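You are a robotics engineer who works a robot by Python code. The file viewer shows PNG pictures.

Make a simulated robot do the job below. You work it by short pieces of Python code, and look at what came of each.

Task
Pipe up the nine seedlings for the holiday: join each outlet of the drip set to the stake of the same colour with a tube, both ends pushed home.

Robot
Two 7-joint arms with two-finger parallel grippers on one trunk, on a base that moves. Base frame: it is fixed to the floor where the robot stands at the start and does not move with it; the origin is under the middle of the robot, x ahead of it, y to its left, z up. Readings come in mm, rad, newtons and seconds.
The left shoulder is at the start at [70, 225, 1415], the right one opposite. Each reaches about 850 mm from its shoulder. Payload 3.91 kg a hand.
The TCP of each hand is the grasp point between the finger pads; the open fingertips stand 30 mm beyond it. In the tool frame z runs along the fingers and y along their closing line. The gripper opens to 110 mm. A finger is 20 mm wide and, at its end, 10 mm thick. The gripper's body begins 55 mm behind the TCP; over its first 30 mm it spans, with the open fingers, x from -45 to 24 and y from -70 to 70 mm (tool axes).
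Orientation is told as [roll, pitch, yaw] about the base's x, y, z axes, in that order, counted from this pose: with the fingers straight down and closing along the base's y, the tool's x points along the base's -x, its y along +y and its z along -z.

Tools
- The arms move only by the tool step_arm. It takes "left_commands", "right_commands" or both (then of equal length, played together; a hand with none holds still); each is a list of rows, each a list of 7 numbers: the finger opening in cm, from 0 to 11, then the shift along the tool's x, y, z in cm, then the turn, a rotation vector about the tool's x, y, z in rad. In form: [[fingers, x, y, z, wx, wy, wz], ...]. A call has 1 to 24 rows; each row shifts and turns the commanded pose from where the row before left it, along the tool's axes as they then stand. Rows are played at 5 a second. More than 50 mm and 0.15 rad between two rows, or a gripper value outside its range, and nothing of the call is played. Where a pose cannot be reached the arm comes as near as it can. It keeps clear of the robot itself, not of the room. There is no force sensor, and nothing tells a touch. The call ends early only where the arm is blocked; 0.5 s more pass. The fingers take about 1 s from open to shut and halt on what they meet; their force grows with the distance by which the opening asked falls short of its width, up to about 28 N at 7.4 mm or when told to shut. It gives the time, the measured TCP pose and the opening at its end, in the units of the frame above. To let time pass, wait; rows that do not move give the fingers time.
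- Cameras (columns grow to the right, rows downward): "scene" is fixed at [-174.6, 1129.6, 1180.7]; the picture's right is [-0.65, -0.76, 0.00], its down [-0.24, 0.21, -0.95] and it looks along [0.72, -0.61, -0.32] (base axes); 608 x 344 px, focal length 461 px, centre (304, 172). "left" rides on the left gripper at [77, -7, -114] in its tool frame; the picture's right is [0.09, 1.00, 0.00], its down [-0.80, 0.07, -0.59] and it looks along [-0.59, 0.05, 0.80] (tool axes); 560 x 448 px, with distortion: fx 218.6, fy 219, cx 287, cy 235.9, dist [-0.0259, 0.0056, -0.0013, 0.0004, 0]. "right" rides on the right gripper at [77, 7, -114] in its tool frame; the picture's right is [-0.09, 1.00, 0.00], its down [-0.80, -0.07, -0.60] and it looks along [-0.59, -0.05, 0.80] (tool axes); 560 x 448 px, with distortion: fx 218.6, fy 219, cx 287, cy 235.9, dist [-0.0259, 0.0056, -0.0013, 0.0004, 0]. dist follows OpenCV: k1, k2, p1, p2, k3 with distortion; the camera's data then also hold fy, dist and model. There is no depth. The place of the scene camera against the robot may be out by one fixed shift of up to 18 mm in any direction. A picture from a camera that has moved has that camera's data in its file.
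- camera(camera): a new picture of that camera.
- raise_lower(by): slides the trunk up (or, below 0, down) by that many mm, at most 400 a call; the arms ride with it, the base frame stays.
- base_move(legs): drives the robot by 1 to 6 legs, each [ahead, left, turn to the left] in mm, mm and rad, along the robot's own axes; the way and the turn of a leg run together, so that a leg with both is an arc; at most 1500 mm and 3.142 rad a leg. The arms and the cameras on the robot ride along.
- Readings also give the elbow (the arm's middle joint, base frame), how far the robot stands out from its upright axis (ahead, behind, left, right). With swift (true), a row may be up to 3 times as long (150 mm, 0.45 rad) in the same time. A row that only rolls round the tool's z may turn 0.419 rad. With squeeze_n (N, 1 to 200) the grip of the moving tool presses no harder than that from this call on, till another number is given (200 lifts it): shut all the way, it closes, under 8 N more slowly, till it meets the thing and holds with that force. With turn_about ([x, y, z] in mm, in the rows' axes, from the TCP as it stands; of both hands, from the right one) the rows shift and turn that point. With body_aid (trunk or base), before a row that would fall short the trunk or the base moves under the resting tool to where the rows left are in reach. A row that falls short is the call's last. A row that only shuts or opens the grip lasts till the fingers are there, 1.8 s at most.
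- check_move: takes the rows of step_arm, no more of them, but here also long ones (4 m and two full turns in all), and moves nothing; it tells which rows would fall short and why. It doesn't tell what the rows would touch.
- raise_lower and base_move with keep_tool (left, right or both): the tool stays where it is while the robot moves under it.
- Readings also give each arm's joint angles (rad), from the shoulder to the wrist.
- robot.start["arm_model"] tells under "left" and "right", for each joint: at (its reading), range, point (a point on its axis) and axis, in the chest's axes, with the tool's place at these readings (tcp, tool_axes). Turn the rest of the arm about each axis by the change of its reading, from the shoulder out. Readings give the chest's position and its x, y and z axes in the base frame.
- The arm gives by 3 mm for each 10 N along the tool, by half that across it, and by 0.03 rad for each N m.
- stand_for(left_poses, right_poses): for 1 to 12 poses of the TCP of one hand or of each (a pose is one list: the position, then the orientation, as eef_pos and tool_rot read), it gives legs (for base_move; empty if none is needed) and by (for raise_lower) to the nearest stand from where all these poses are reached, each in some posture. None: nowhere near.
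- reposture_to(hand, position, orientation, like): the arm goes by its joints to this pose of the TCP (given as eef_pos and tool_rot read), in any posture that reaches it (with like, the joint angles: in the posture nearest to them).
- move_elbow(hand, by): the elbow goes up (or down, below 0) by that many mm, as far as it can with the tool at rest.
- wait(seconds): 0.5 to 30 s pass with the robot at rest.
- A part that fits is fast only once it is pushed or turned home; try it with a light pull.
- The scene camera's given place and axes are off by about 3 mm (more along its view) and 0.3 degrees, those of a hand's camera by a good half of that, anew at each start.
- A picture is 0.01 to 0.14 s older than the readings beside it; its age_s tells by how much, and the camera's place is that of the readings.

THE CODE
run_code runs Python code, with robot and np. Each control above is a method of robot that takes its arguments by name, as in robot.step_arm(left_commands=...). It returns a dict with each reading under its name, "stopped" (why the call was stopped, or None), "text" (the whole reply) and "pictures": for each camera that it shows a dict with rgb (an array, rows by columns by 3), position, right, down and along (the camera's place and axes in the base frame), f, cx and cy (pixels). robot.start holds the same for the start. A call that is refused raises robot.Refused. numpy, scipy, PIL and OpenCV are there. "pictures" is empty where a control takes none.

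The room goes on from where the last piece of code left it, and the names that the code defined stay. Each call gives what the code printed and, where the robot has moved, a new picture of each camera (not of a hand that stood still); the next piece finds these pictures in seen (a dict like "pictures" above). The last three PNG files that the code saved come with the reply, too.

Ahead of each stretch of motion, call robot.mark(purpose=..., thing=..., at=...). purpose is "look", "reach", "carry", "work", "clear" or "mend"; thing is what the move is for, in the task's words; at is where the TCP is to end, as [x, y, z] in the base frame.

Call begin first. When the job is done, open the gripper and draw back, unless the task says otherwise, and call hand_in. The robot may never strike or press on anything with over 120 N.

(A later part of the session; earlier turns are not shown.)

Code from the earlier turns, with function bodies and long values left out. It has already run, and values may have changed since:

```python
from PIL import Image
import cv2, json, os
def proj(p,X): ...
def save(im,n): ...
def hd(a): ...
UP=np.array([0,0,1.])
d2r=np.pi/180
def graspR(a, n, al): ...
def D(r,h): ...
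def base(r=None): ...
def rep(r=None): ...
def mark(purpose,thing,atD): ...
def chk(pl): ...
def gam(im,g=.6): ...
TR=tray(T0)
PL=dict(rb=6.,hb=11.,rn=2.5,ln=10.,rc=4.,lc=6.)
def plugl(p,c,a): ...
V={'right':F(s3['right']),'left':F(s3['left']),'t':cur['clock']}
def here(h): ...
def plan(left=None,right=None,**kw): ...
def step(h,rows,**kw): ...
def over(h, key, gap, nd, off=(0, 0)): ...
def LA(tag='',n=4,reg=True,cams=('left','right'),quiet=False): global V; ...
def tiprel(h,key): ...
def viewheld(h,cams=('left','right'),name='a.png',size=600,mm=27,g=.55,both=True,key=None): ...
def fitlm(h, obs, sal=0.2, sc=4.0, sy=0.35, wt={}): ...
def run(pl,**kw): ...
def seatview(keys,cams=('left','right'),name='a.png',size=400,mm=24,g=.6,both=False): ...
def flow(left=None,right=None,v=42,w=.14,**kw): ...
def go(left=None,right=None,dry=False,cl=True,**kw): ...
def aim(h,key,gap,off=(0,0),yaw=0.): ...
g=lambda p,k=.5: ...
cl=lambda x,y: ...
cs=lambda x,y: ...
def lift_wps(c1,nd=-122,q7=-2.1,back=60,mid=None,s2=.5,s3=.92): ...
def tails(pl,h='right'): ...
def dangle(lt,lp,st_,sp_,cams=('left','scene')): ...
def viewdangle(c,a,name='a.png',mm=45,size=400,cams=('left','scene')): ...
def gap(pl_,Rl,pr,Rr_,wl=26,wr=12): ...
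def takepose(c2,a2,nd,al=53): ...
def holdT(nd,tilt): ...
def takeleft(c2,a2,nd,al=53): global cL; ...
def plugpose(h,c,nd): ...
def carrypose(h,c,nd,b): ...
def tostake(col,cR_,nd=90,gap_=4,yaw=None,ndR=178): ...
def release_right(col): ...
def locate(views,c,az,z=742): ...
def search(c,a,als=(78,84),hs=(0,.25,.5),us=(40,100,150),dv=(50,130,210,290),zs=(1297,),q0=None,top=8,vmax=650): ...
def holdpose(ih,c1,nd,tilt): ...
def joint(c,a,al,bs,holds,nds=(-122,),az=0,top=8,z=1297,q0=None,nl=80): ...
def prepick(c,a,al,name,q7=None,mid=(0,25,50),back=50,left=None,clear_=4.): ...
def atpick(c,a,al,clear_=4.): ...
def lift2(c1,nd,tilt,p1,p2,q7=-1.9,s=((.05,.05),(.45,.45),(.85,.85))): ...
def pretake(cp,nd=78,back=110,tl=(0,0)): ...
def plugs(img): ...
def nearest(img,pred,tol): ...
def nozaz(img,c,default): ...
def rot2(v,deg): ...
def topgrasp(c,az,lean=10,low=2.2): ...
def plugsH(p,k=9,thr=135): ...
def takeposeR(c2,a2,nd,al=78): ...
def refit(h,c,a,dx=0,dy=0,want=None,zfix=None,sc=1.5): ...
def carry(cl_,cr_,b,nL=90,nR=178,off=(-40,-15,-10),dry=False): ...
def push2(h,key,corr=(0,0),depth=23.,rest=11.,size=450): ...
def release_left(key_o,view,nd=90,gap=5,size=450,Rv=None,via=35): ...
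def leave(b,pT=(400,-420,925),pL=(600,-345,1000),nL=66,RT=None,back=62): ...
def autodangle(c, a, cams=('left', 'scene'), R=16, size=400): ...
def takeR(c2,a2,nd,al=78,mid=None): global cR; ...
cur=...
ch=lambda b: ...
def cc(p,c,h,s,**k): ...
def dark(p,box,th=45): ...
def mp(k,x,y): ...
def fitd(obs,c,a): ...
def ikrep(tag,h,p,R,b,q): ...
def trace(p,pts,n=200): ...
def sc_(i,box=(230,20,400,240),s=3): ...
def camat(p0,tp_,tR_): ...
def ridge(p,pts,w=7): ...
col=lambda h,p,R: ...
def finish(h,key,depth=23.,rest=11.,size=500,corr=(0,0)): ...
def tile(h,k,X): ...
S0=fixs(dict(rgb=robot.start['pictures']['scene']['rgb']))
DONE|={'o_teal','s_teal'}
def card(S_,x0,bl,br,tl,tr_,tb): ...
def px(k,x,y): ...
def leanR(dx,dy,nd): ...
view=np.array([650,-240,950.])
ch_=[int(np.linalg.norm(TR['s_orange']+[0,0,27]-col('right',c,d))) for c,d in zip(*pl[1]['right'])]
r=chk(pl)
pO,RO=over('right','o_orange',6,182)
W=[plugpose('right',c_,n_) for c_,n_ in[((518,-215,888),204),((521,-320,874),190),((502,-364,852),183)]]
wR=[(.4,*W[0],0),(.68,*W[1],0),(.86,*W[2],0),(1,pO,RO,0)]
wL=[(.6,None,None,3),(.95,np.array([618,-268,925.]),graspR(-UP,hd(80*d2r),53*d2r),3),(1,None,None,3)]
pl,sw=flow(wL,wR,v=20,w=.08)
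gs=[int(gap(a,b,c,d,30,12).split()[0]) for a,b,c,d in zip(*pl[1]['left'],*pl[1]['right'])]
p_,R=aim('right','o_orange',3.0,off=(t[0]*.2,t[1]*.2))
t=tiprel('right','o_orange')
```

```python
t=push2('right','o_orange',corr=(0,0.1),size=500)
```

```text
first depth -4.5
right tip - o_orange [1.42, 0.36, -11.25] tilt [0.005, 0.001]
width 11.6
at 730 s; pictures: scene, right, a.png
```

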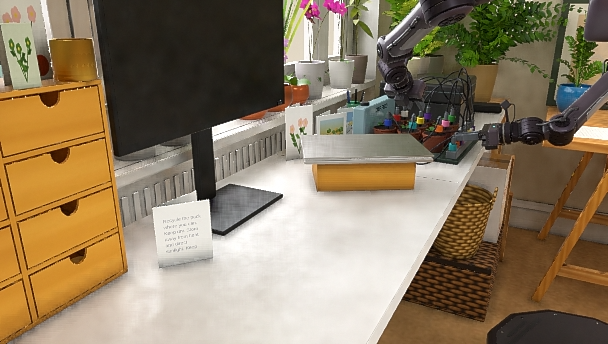

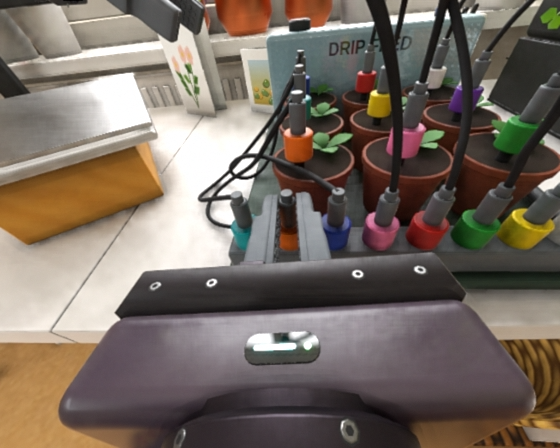

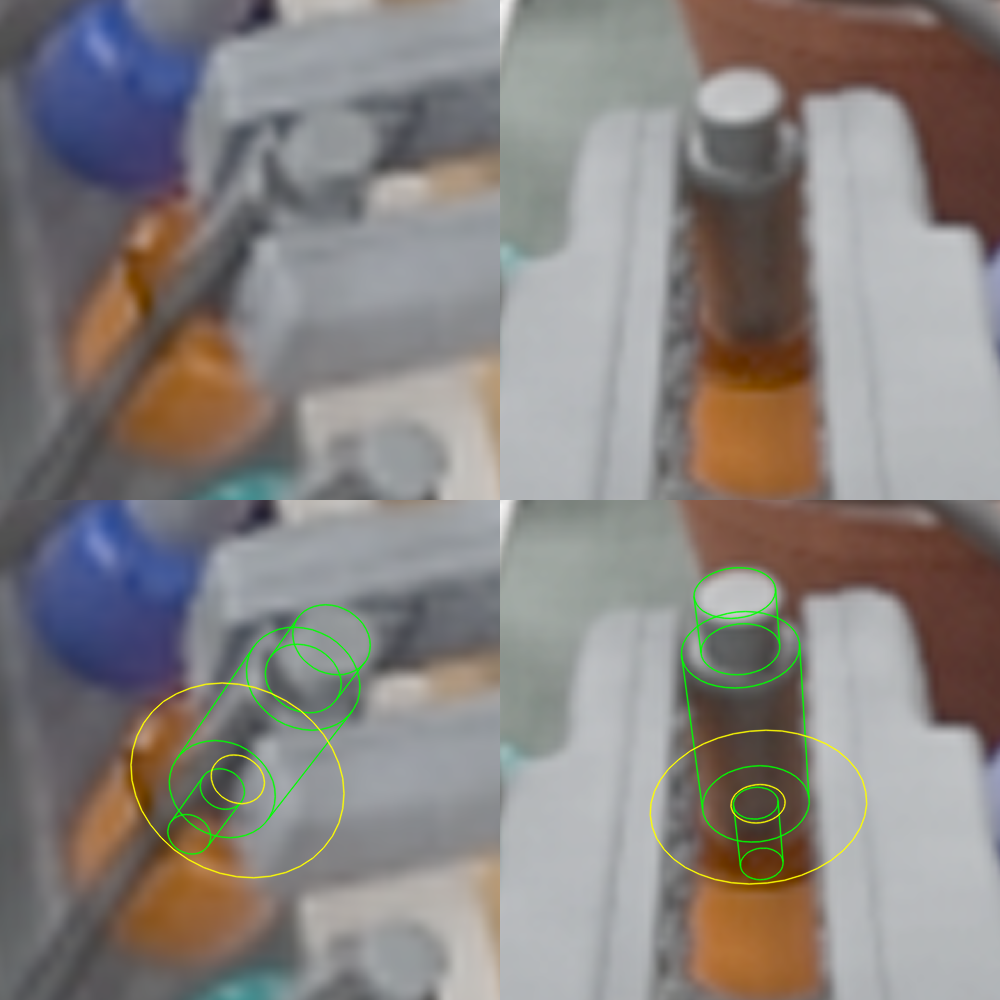

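```python
mark('clear','plug in the orange outlet',here('right')[0])
step('right',[[2.0,0,0,0,0,0,0]])
LA('released',n=4,quiet=True)
seatview(['o_orange','s_orange'],both=True)
print(D(cur,'right')[0],D(cur,'left')[0])
```

```text
[ 474.7 -364.4  813.4] [ 616.4 -268.3  924.2]
at 731 s; pictures: scene, right, a.png
```

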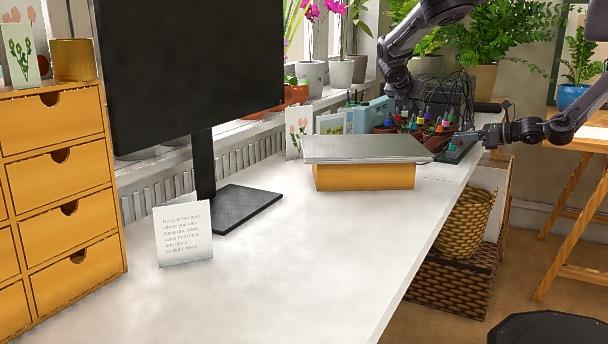

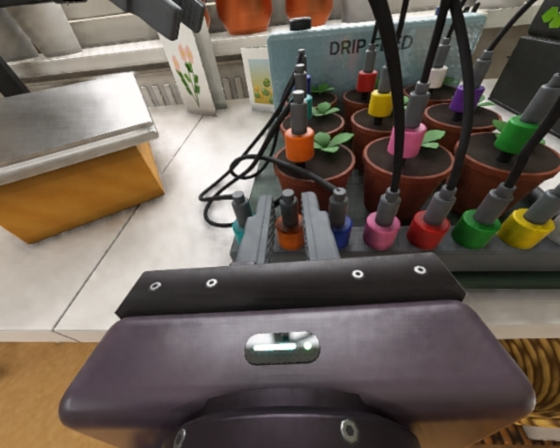

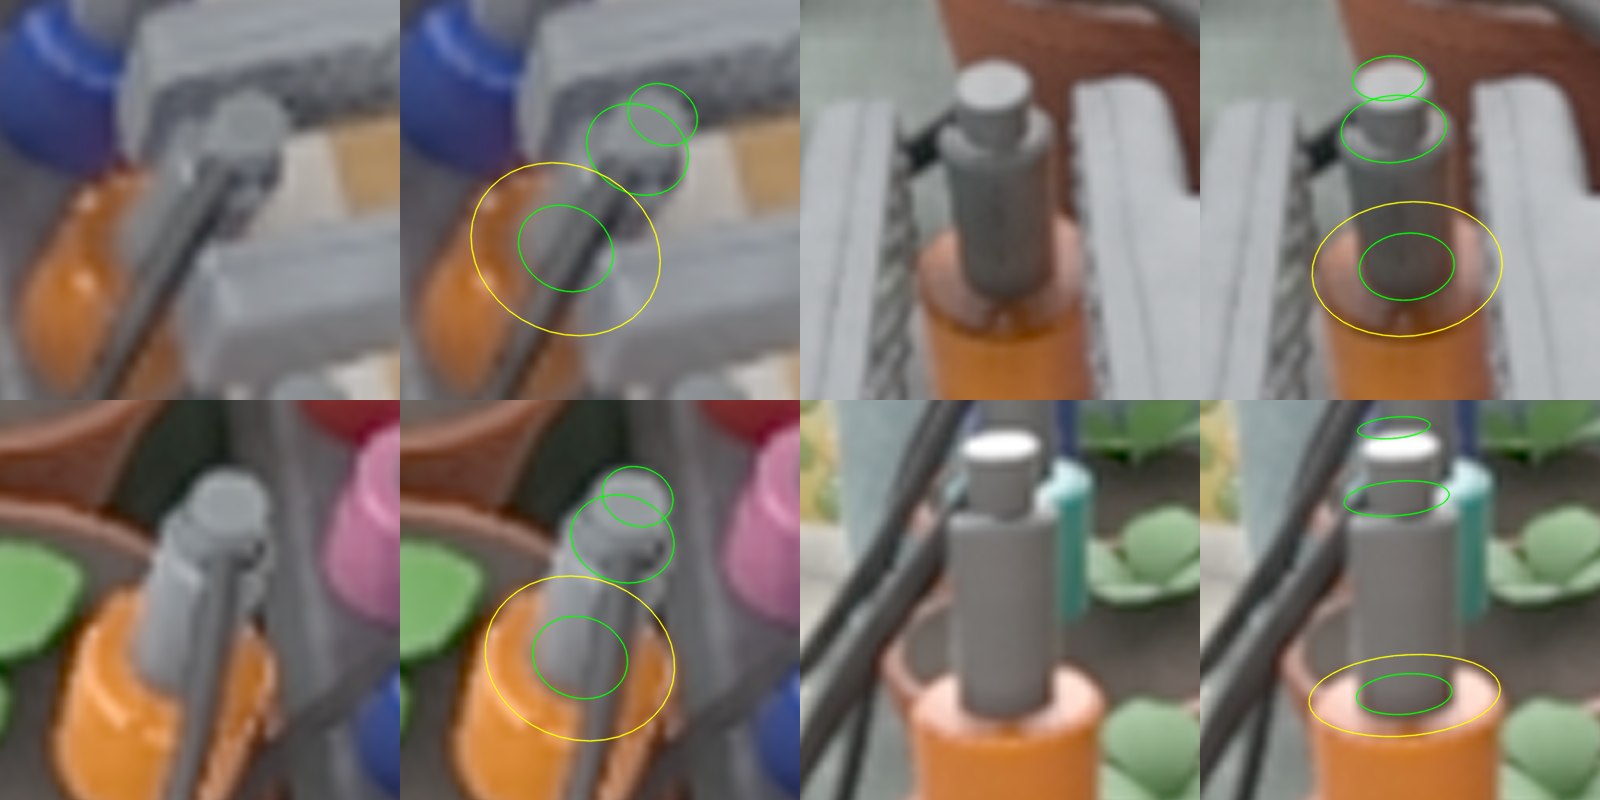

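```python
DONE|={'o_orange','s_orange'}
im=np.hstack([cv2.resize(gam(V[c]['rgb'],.7),None,fx=1.75,fy=1.75,interpolation=cv2.INTER_CUBIC) for c in ('left','right')])
save(im,'b.png')
print({k:np.round(v,1).tolist() for k,v in TR.items()})
print(base()); print(np.round(D(cur,'left')[1],2)); print(np.round(D(cur,'right')[1],2))
rep()
```

```text
{'o_teal': [499.6, -329.8, 793.6], 'o_orange': [498.1, -364.8, 793.6], 'o_blue': [496.7, -399.8, 793.6], 'o_pink': [495.2, -434.8, 793.6], 'o_red': [493.7, -469.7, 793.6], 'o_green': [492.2, -504.7, 793.6], 'o_yellow': [490.7, -539.7, 793.6], 'o_white': [489.2, -574.6, 793.6], 'o_purple': [487.7, -609.6, 793.6], 's_orange': [556.8, -374.3, 837.6], 's_pink': [553.1, -460.2, 837.6], 's_green': [549.5, -546.2, 837.6], 's_teal': [642.7, -378.0, 837.6], 's_yellow': [639.1, -463.9, 837.6], 's_purple': [635.4, -549.8, 837.6], 's_blue': [728.6, -381.6, 837.6], 's_red': [725.0, -467.5, 837.6], 's_white': [721.3, -553.5, 837.6]}
(np.float64(52.54508770731339), np.float64(-170.12605255465942), -0.393)
[[-0.1 -1.  -0.1]
 [-0.6  0.2 -0.8]
 [ 0.8 -0.  -0.6]]
[[ 0.2  0.   1. ]
 [ 0.  -1.   0. ]
 [ 1.   0.  -0.2]]
left [ 616.4 -268.3  924.2] z [-0.14 -0.79 -0.6 ] w 29.6 q [1.126, 0.857, -1.573, 1.417, -0.543, 0.454, -2.334] el [ 464.7  136.8 1208.2]
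right [ 474.7 -364.4  813.4] z [ 0.98  0.04 -0.2 ] w 19.5 q [0.298, 0.485, -1.506, 1.407, 0.862, -0.106, -2.445] el [  62.9 -547.9 1037.7]
base [52.545, -170.126, -0.393] chest z 1298.8 stopped None t 731.2
at 731 s; pictures: b.png
```

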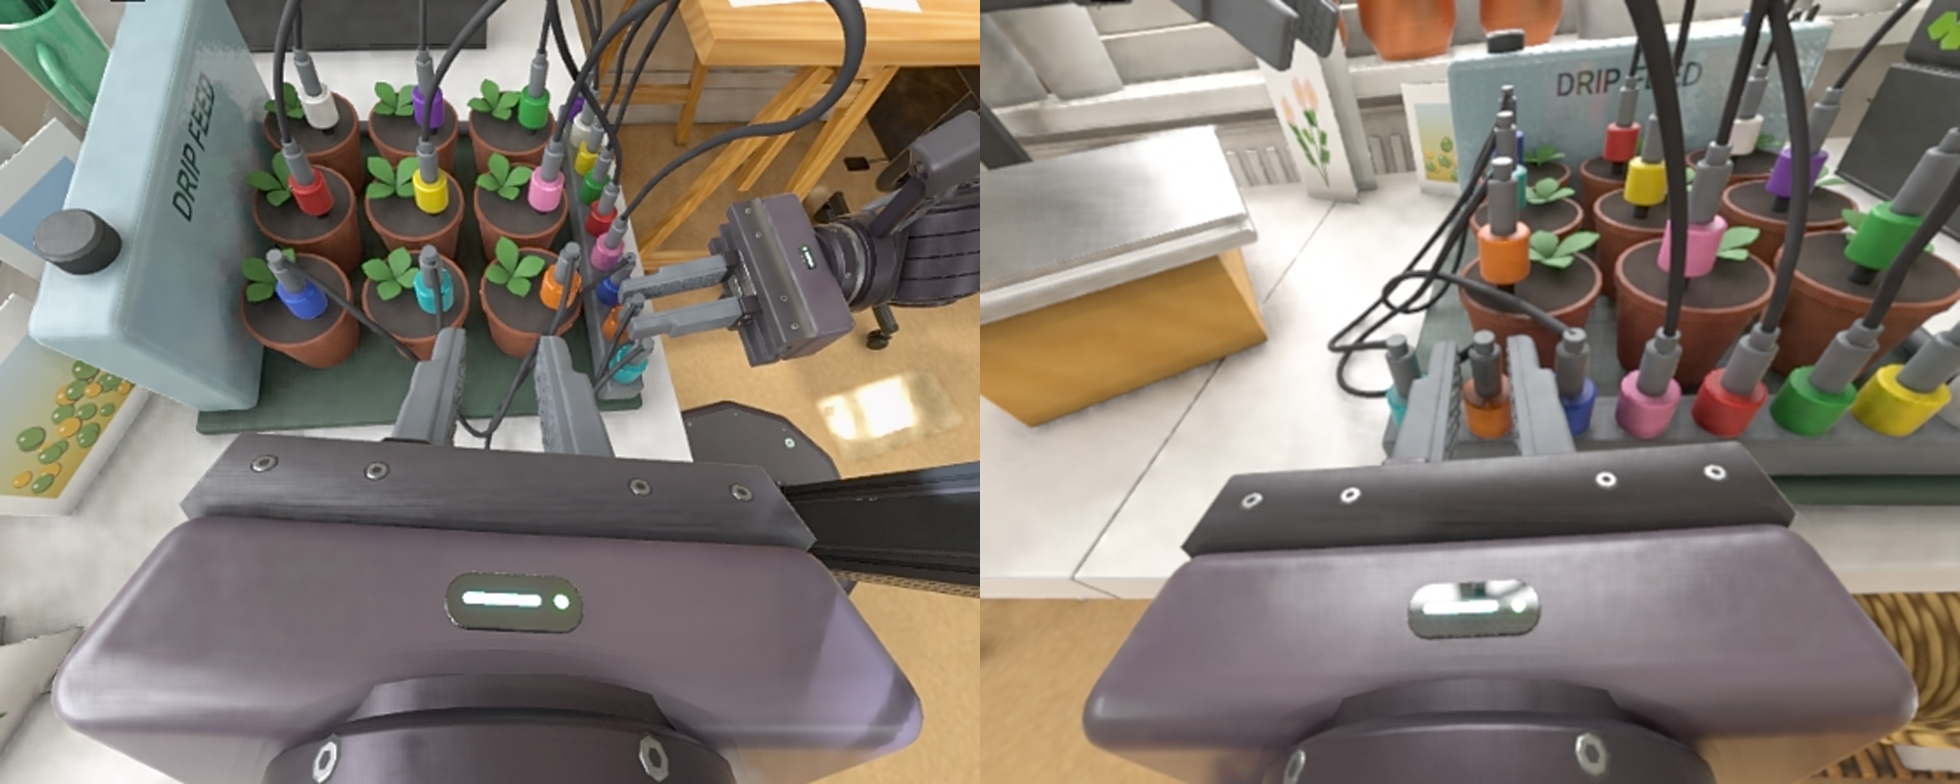

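```python
def sheet(keys,cam,size=300,mm=26,g=.65,ov=True):
    t=[]
    for key in keys:
        p=V[cam]; c=TR[key]+UP*PL['hb']*.6; ppm=np.linalg.norm(proj(p,c+np.array(p['right']))-proj(p,c)); hf=mm*ppm; u,v=proj(p,c); s=size/(2*hf)
        im=cv2.warpAffine(gam(p['rgb'],g),np.array([[1/s,0,u-hf],[0,1/s,v-hf]]),(size,size),flags=cv2.INTER_CUBIC|cv2.WARP_INVERSE_MAP)
        if ov:
            pls=plugl(p,TR[key]+UP*PL['hb'],-UP)
            for pl_ in [pls[0],pls[1],pls[8]]:
                cv2.polylines(im,[np.round((proj(p,pl_)-[u-hf,v-hf])*s*4).astype(np.int32)],False,(0,255,0),1,cv2.LINE_AA,2)
        cv2.putText(im,key,(4,16),cv2.FONT_HERSHEY_SIMPLEX,.5,(255,255,0),1,cv2.LINE_AA)
        t.append(im)
    return t
SK=['s_white','s_purple','s_green','s_red','s_yellow','s_pink','s_blue','s_teal','s_orange']
a=sheet(SK,'left',ov=False); b=sheet(SK,'right',ov=False)
save(np.vstack([np.hstack(a[3*i:3*i+3]+b[3*i:3*i+3]) for i in range(3)]),'a.png')
tp,tR=here('right'); lp,lR=here('left')
Rend=graspR(-UP,hd(178*d2r),82*d2r)
print(np.round(Rend,2))
wR=[(.5,tp-tR[:,2]*65+[-3,0,0],tR,2.0),(1,np.array([365,-440,850.]),Rend,8.0)]
wL=[(1,lp-lR[:,2]*90+[-20,0,30],lR,8.0)]
go(wL,wR,v=30,w=.11,dry=True)
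```

```text
[[ 0.1 -0.   1. ]
 [-0.  -1.  -0. ]
 [ 1.   0.  -0.1]]
left clearance {'pots': '67@0'}
right clearance {'pots': '25@0'}
rows 8 | every row is in reach
at 731 s; pictures: scene, a.png
```

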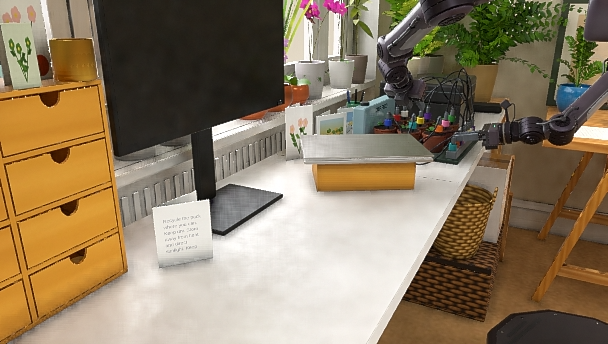

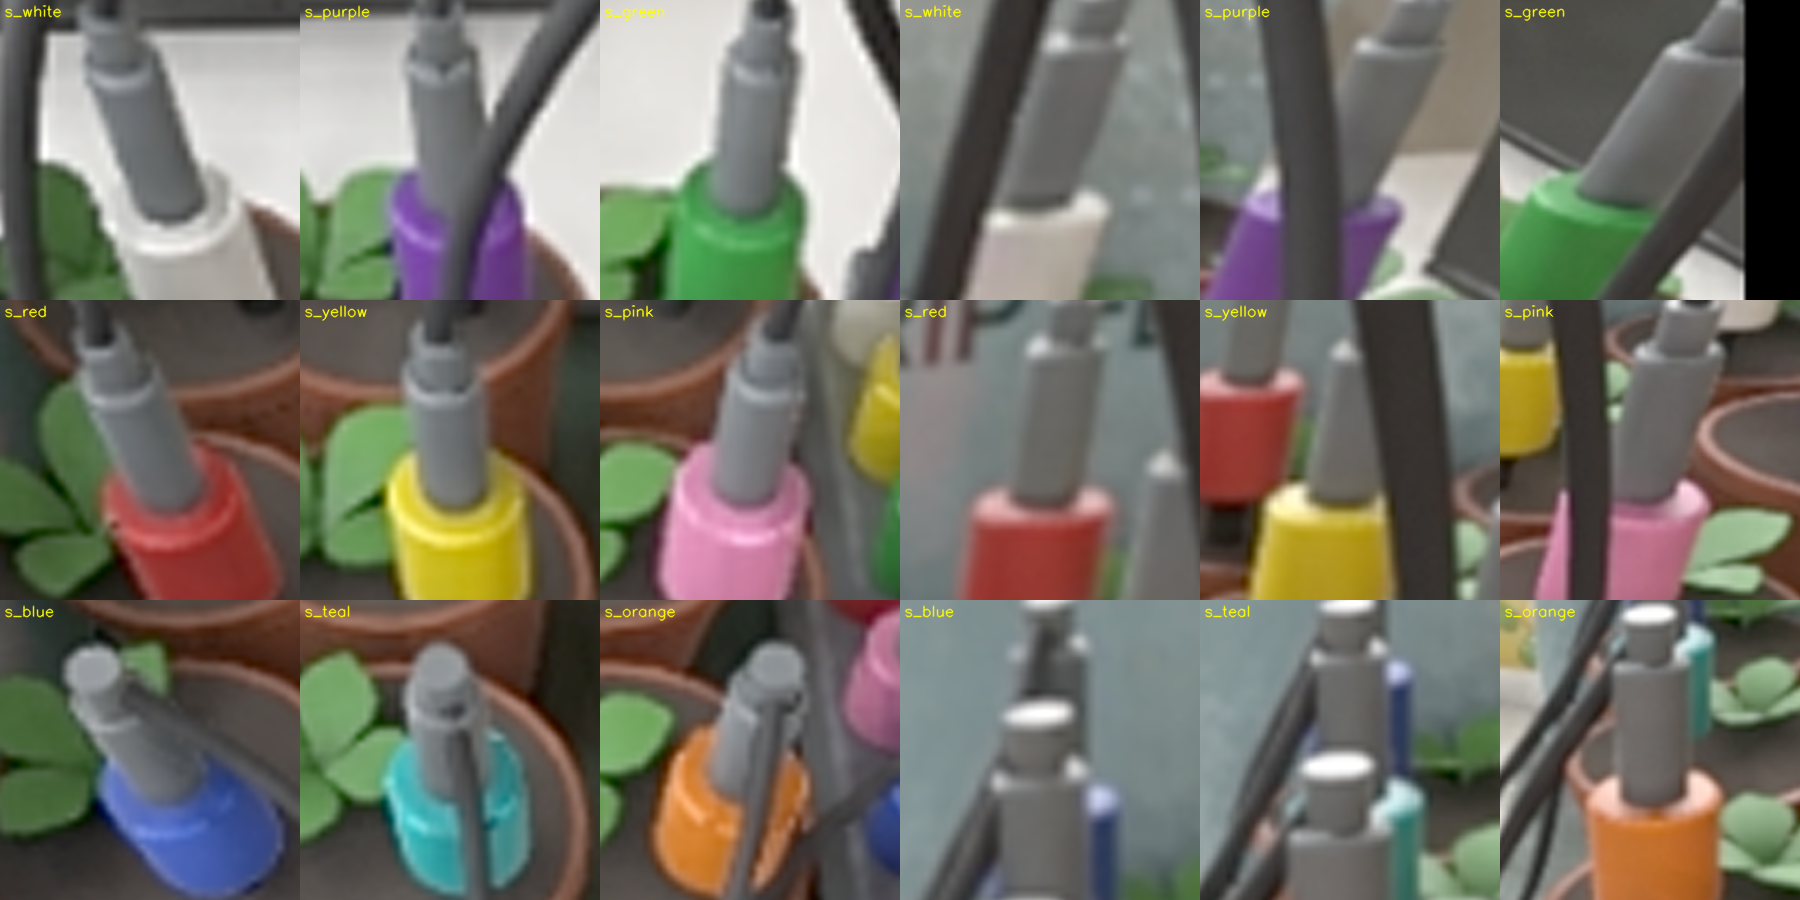

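```python
pl,sw=flow(wL,wR,v=30,w=.11)
print(sw)
for r,p in zip(pl[0]['right_commands'],pl[1]['right'][0][1:] if len(pl[1]['right'][0])>len(pl[0]['right_commands']) else pl[1]['right'][0]): print(np.round(r,2).tolist(),np.round(p).tolist())
for r,p in zip(pl[0]['left_commands'],pl[1]['left'][0][1:] if len(pl[1]['left'][0])>len(pl[0]['left_commands']) else pl[1]['left'][0]): print(np.round(r,2).tolist(),np.round(p).tolist())
```

```text
False
[2.0, -0.09, -0.03, -0.88, 0.0, 0.0, 0.0] [464.0, -365.0, 814.0]
[2.0, -0.11, -0.03, -1.76, 0.0, 0.0, 0.0] [447.0, -365.0, 816.0]
[2.0, 0.01, 0.0, -2.64, 0.0, 0.0, 0.0] [421.0, -366.0, 821.0]
[3.15, 0.28, 0.45, -2.53, -0.0, 0.0, 0.0] [397.0, -371.0, 829.0]
[5.1, 0.41, 2.02, -1.63, -0.02, 0.02, 0.01] [382.0, -392.0, 837.0]
[6.62, 0.46, 2.36, -1.1, -0.02, 0.02, 0.01] [372.0, -415.0, 843.0]
[7.54, 0.35, 1.64, -0.55, -0.02, 0.01, 0.0] [367.0, -432.0, 848.0]
[8.0, 0.19, 0.83, -0.23, -0.01, 0.01, 0.0] [365.0, -440.0, 850.0]
[3.28, 0.15, 0.11, -0.59, 0.0, 0.0, 0.0] [617.0, -264.0, 929.0]
[3.87, 0.31, 0.23, -1.23, 0.0, 0.0, 0.0] [616.0, -256.0, 939.0]
[4.84, 0.51, 0.39, -2.06, 0.0, 0.0, 0.0] [615.0, -242.0, 955.0]
[5.98, 0.59, 0.45, -2.39, 0.0, 0.0, 0.0] [613.0, -226.0, 974.0]
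[6.79, 0.42, 0.32, -1.71, 0.0, 0.0, 0.0] [612.0, -214.0, 988.0]
[7.42, 0.33, 0.25, -1.33, 0.0, 0.0, 0.0] [611.0, -205.0, 998.0]
[7.81, 0.2, 0.15, -0.81, 0.0, 0.0, 0.0] [610.0, -200.0, 1005.0]
[8.0, 0.1, 0.07, -0.4, 0.0, 0.0, 0.0] [610.0, -197.0, 1008.0]
at 731 s; pictures: none, as the robot has not moved
```

```python
mark('clear','drip set, all nine tubes plugged in',np.array([365,-440,850.]))
ok=run(pl); print(ok); rep()
LA('final',n=6)
OK_=['o_teal','o_orange','o_blue','o_pink','o_red','o_green','o_yellow','o_white','o_purple']
a=sheet(OK_,'right',ov=False); b=sheet(OK_,'right',ov=True)
save(np.vstack([np.hstack(a[3*i:3*i+3]+b[3*i:3*i+3]) for i in range(3)]),'a.png')
im=np.hstack([cv2.resize(gam(V[c]['rgb'],.7),None,fx=1.75,fy=1.75,interpolation=cv2.INTER_CUBIC) for c in ('left','right')])
save(im,'b.png')
```

```text
True
left [ 609.9 -198.3 1008.1] z [-0.14 -0.79 -0.6 ] w 82.6 q [1.232, 1.14, -1.511, 1.672, -0.679, 0.51, -2.3] el [ 434.6  203.6 1253. ]
right [ 365.3 -441.7  850.6] z [ 0.99 -0.03 -0.15] w 80.3 q [0.148, 0.824, -1.532, 1.703, 1.07, 0.0, -2.445] el [ -16.3 -608.3 1083.3]
base [52.545, -170.126, -0.393] chest z 1298.8 stopped None t 733.5
Traceback (most recent call last):
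  File "code317", line 3, in <module>
    LA('final',n=6)
    ~~^^^^^^^^^^^^^
  File "code43", line 16, in LA
    for c in cams: V[c]=register(V[c],quiet=quiet)
                        ~~~~~~~~^^^^^^^^^^^^^^^^^^
  File "code42", line 36, in register
    a,b=sockcontour(pp,k,occ,Hs)
        ~~~~~~~~~~~^^^^^^^^^^^^^
  File "code42", line 8, in sockcontour
    T=TR[key]; r=SK['r']; d=T-p['position']; dp=d*[1,1,0]; t=nrm(dp); s=np.cross(UP,t); k=min(.99,r/np.linalg.norm(dp)); th0=np.arccos(-k)
                 ~~^^^^^
TypeError: list indices must be integers or slices, not str
at 734 s; pictures: scene, right, left
```

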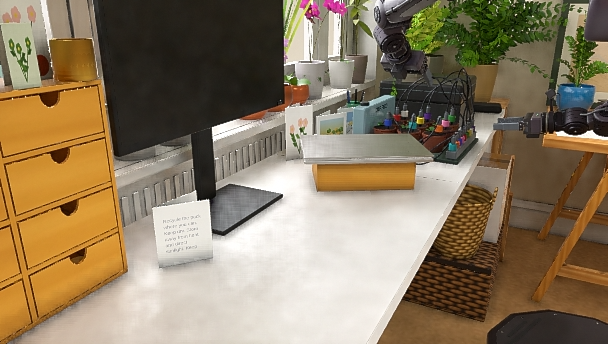

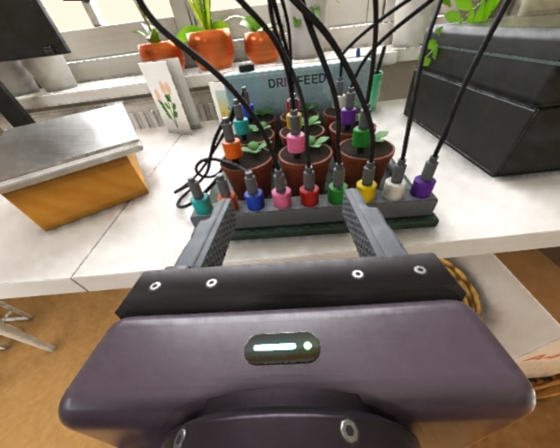

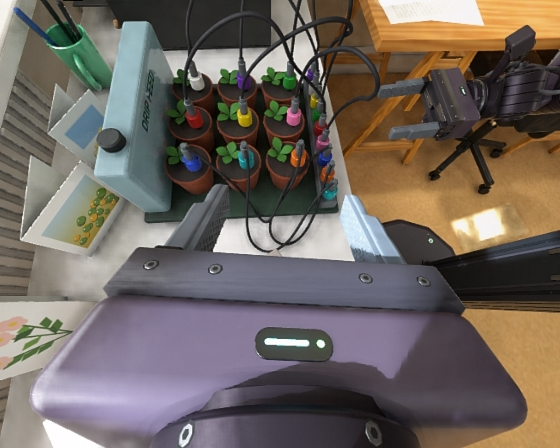

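```python
STK=SK
LA('final',n=8,reg=False)
OK_=['o_teal','o_orange','o_blue','o_pink','o_red','o_green','o_yellow','o_white','o_purple']
a=sheet(OK_,'right',ov=False,mm=30); b=sheet(STK,'left',ov=False,mm=30)
save(np.vstack([np.hstack(a[3*i:3*i+3]+b[3*i:3*i+3]) for i in range(3)]),'a.png')
r=gam(V['right']['rgb'],.7)[0:250,130:510]; l=gam(V['left']['rgb'],.7)[0:270,120:420]
r=cv2.resize(r,None,fx=4,fy=4,interpolation=cv2.INTER_CUBIC); l=cv2.resize(l,None,fx=4,fy=4,interpolation=cv2.INTER_CUBIC)
save(r,'b.png'); save(l,'c.png')
print(type(S0), list(S0.keys()) if isinstance(S0,dict) else S0.shape)
```

```text
<class 'dict'> ['position', 'right', 'down', 'along', 'f', 'cx', 'cy', 'age_s', 'rgb']
at 734 s; pictures: a.png, b.png, c.png
```

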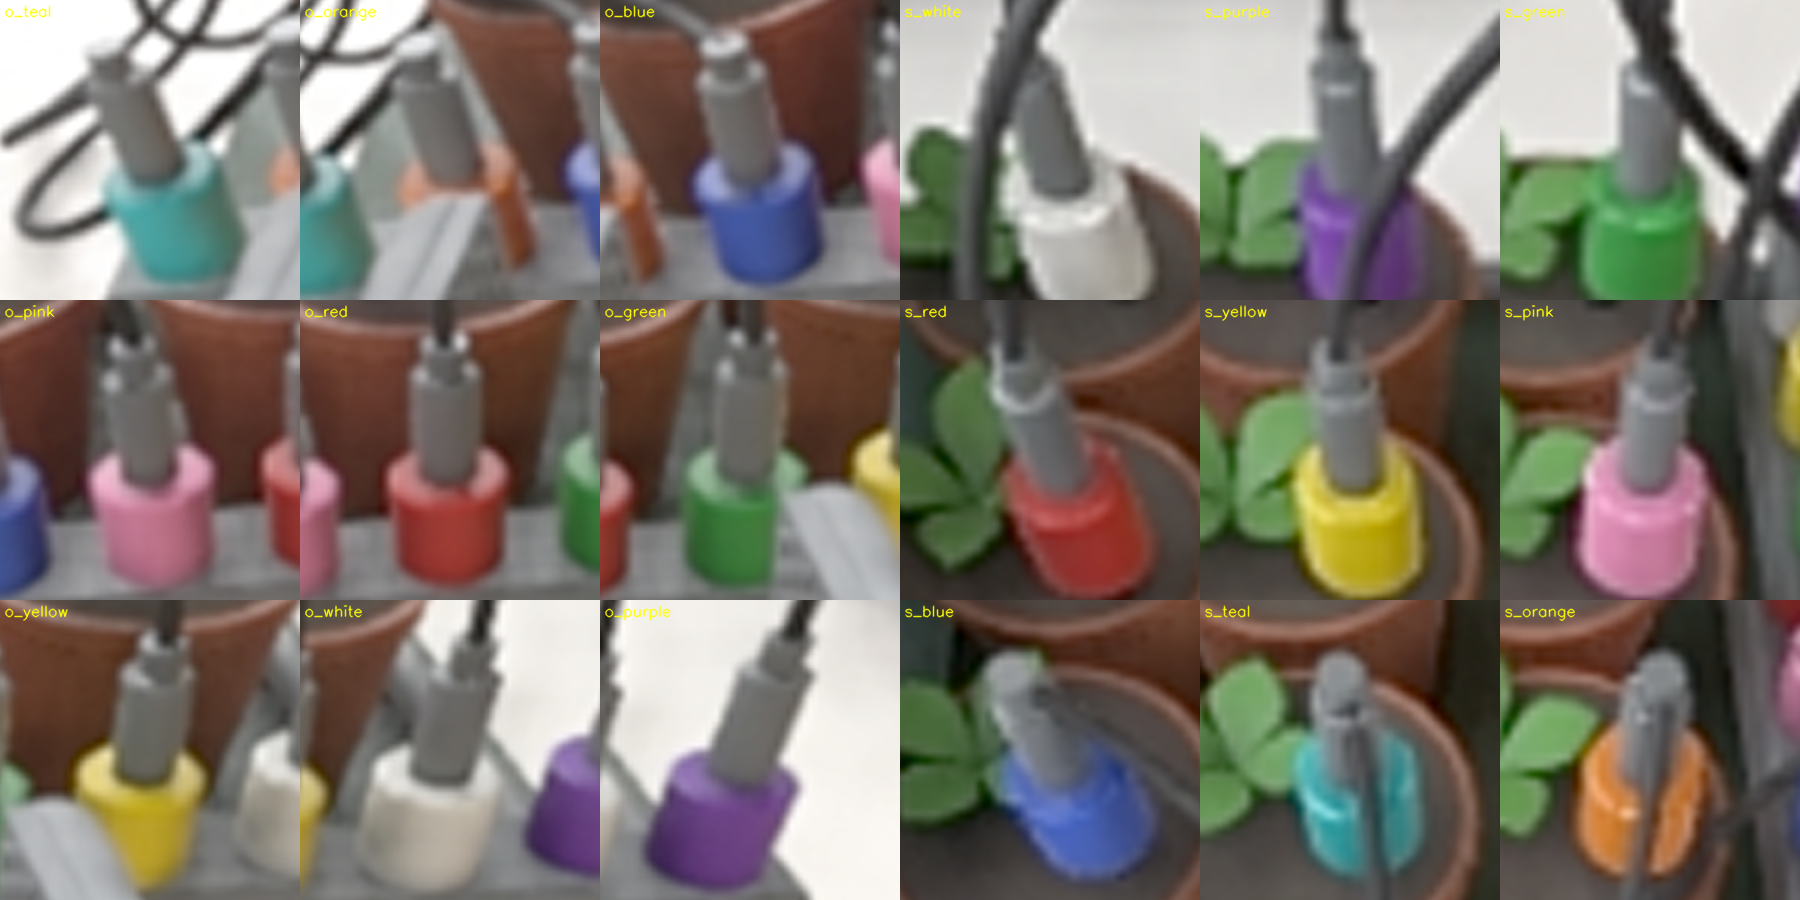

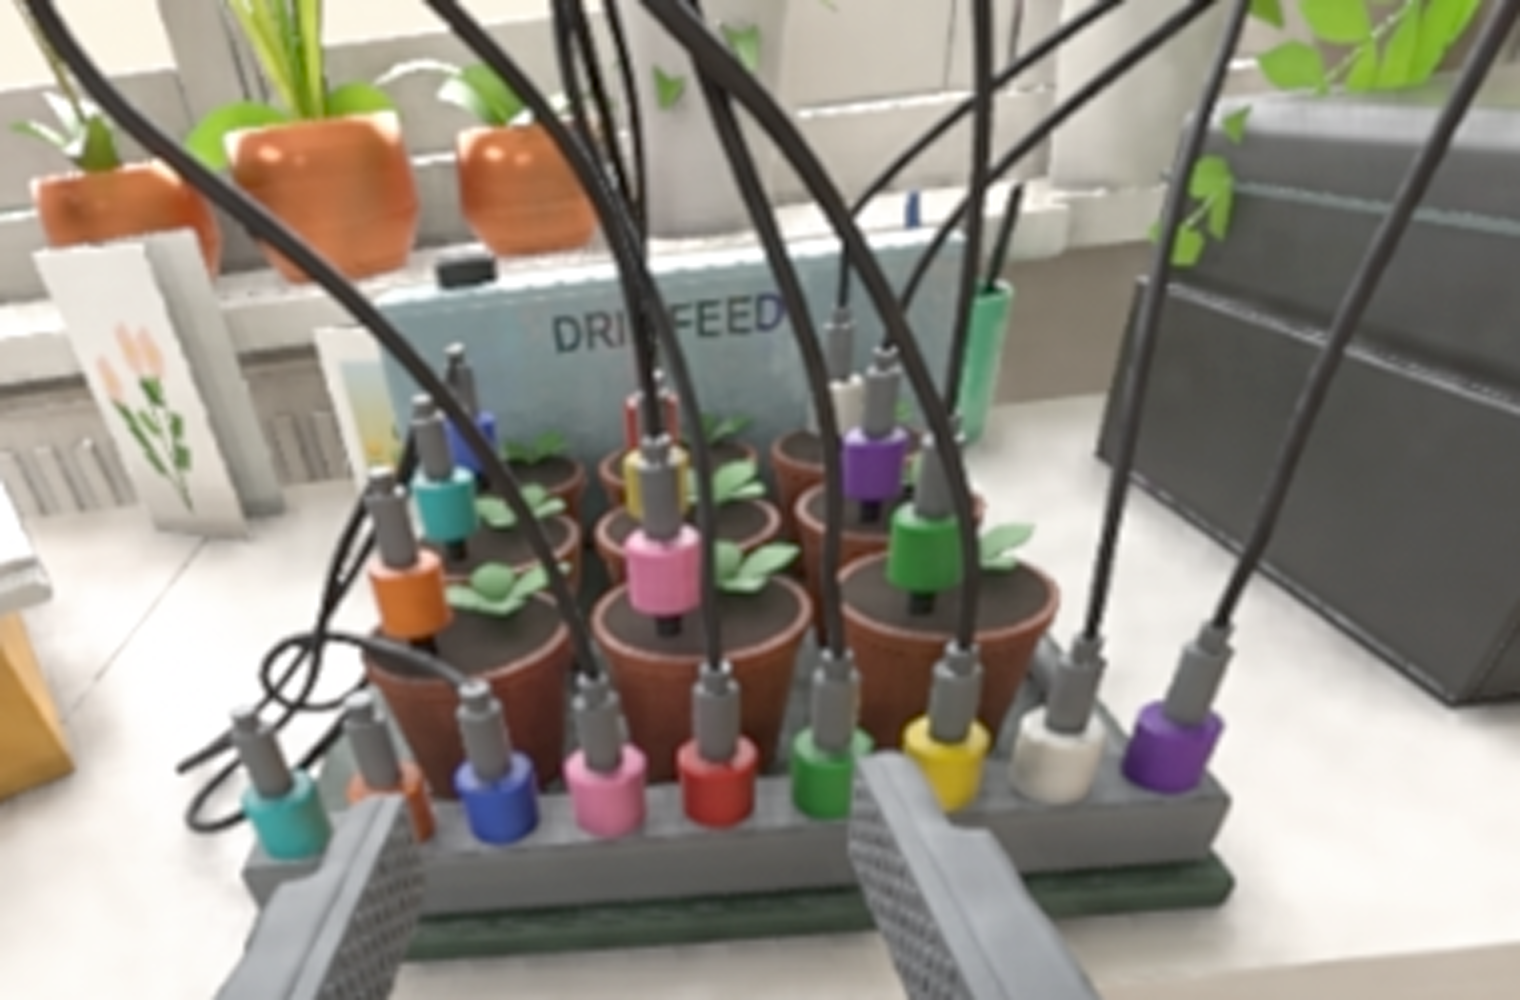

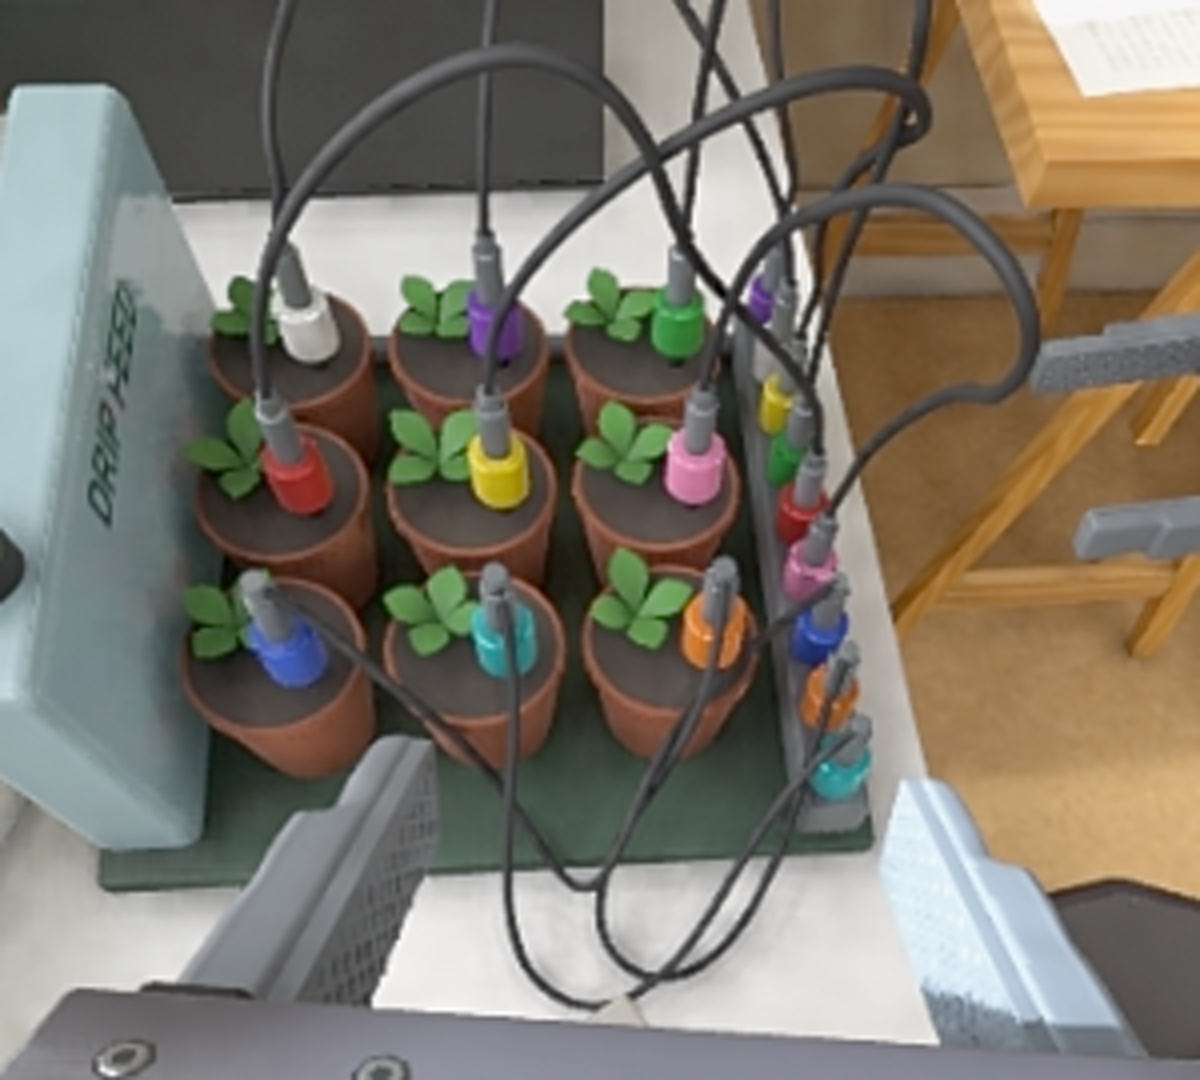

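```python
Vold=V
robot.wait(seconds=3)
LA('final2',n=8,reg=False)
for c in ('left','right'):
    d=np.abs(cv2.GaussianBlur(V[c]['rgb'].astype(np.float32),(0,0),1)-cv2.GaussianBlur(Vold[c]['rgb'].astype(np.float32),(0,0),1)).max(2)
    print(c,'max diff',d.max().round(1),'px>20',int((d>20).sum()))
sc=np.mean([robot.camera(camera='scene')['pictures']['scene']['rgb'].astype(np.float32) for i in range(5)],0).astype(np.uint8)
A=S0['rgb']
save(np.vstack([cv2.resize(x,None,fx=2,fy=2,interpolation=cv2.INTER_CUBIC) for x in (A,sc)]),'a.png')
save(np.vstack([cv2.resize(gam(x,.7)[50:200,270:520],None,fx=5,fy=5,interpolation=cv2.INTER_CUBIC) for x in (A,sc)]),'b.png')
a=sheet(OK_,'right',ov=False,mm=30); b=sheet(STK,'left',ov=False,mm=30)
save(np.vstack([np.hstack(a[3*i:3*i+3]+b[3*i:3*i+3]) for i in range(3)]),'c.png')
```

```text
left max diff 145.3 px>20 1948
right max diff 52.8 px>20 216
at 737 s; pictures: scene, left, a.png, b.png, c.png
```

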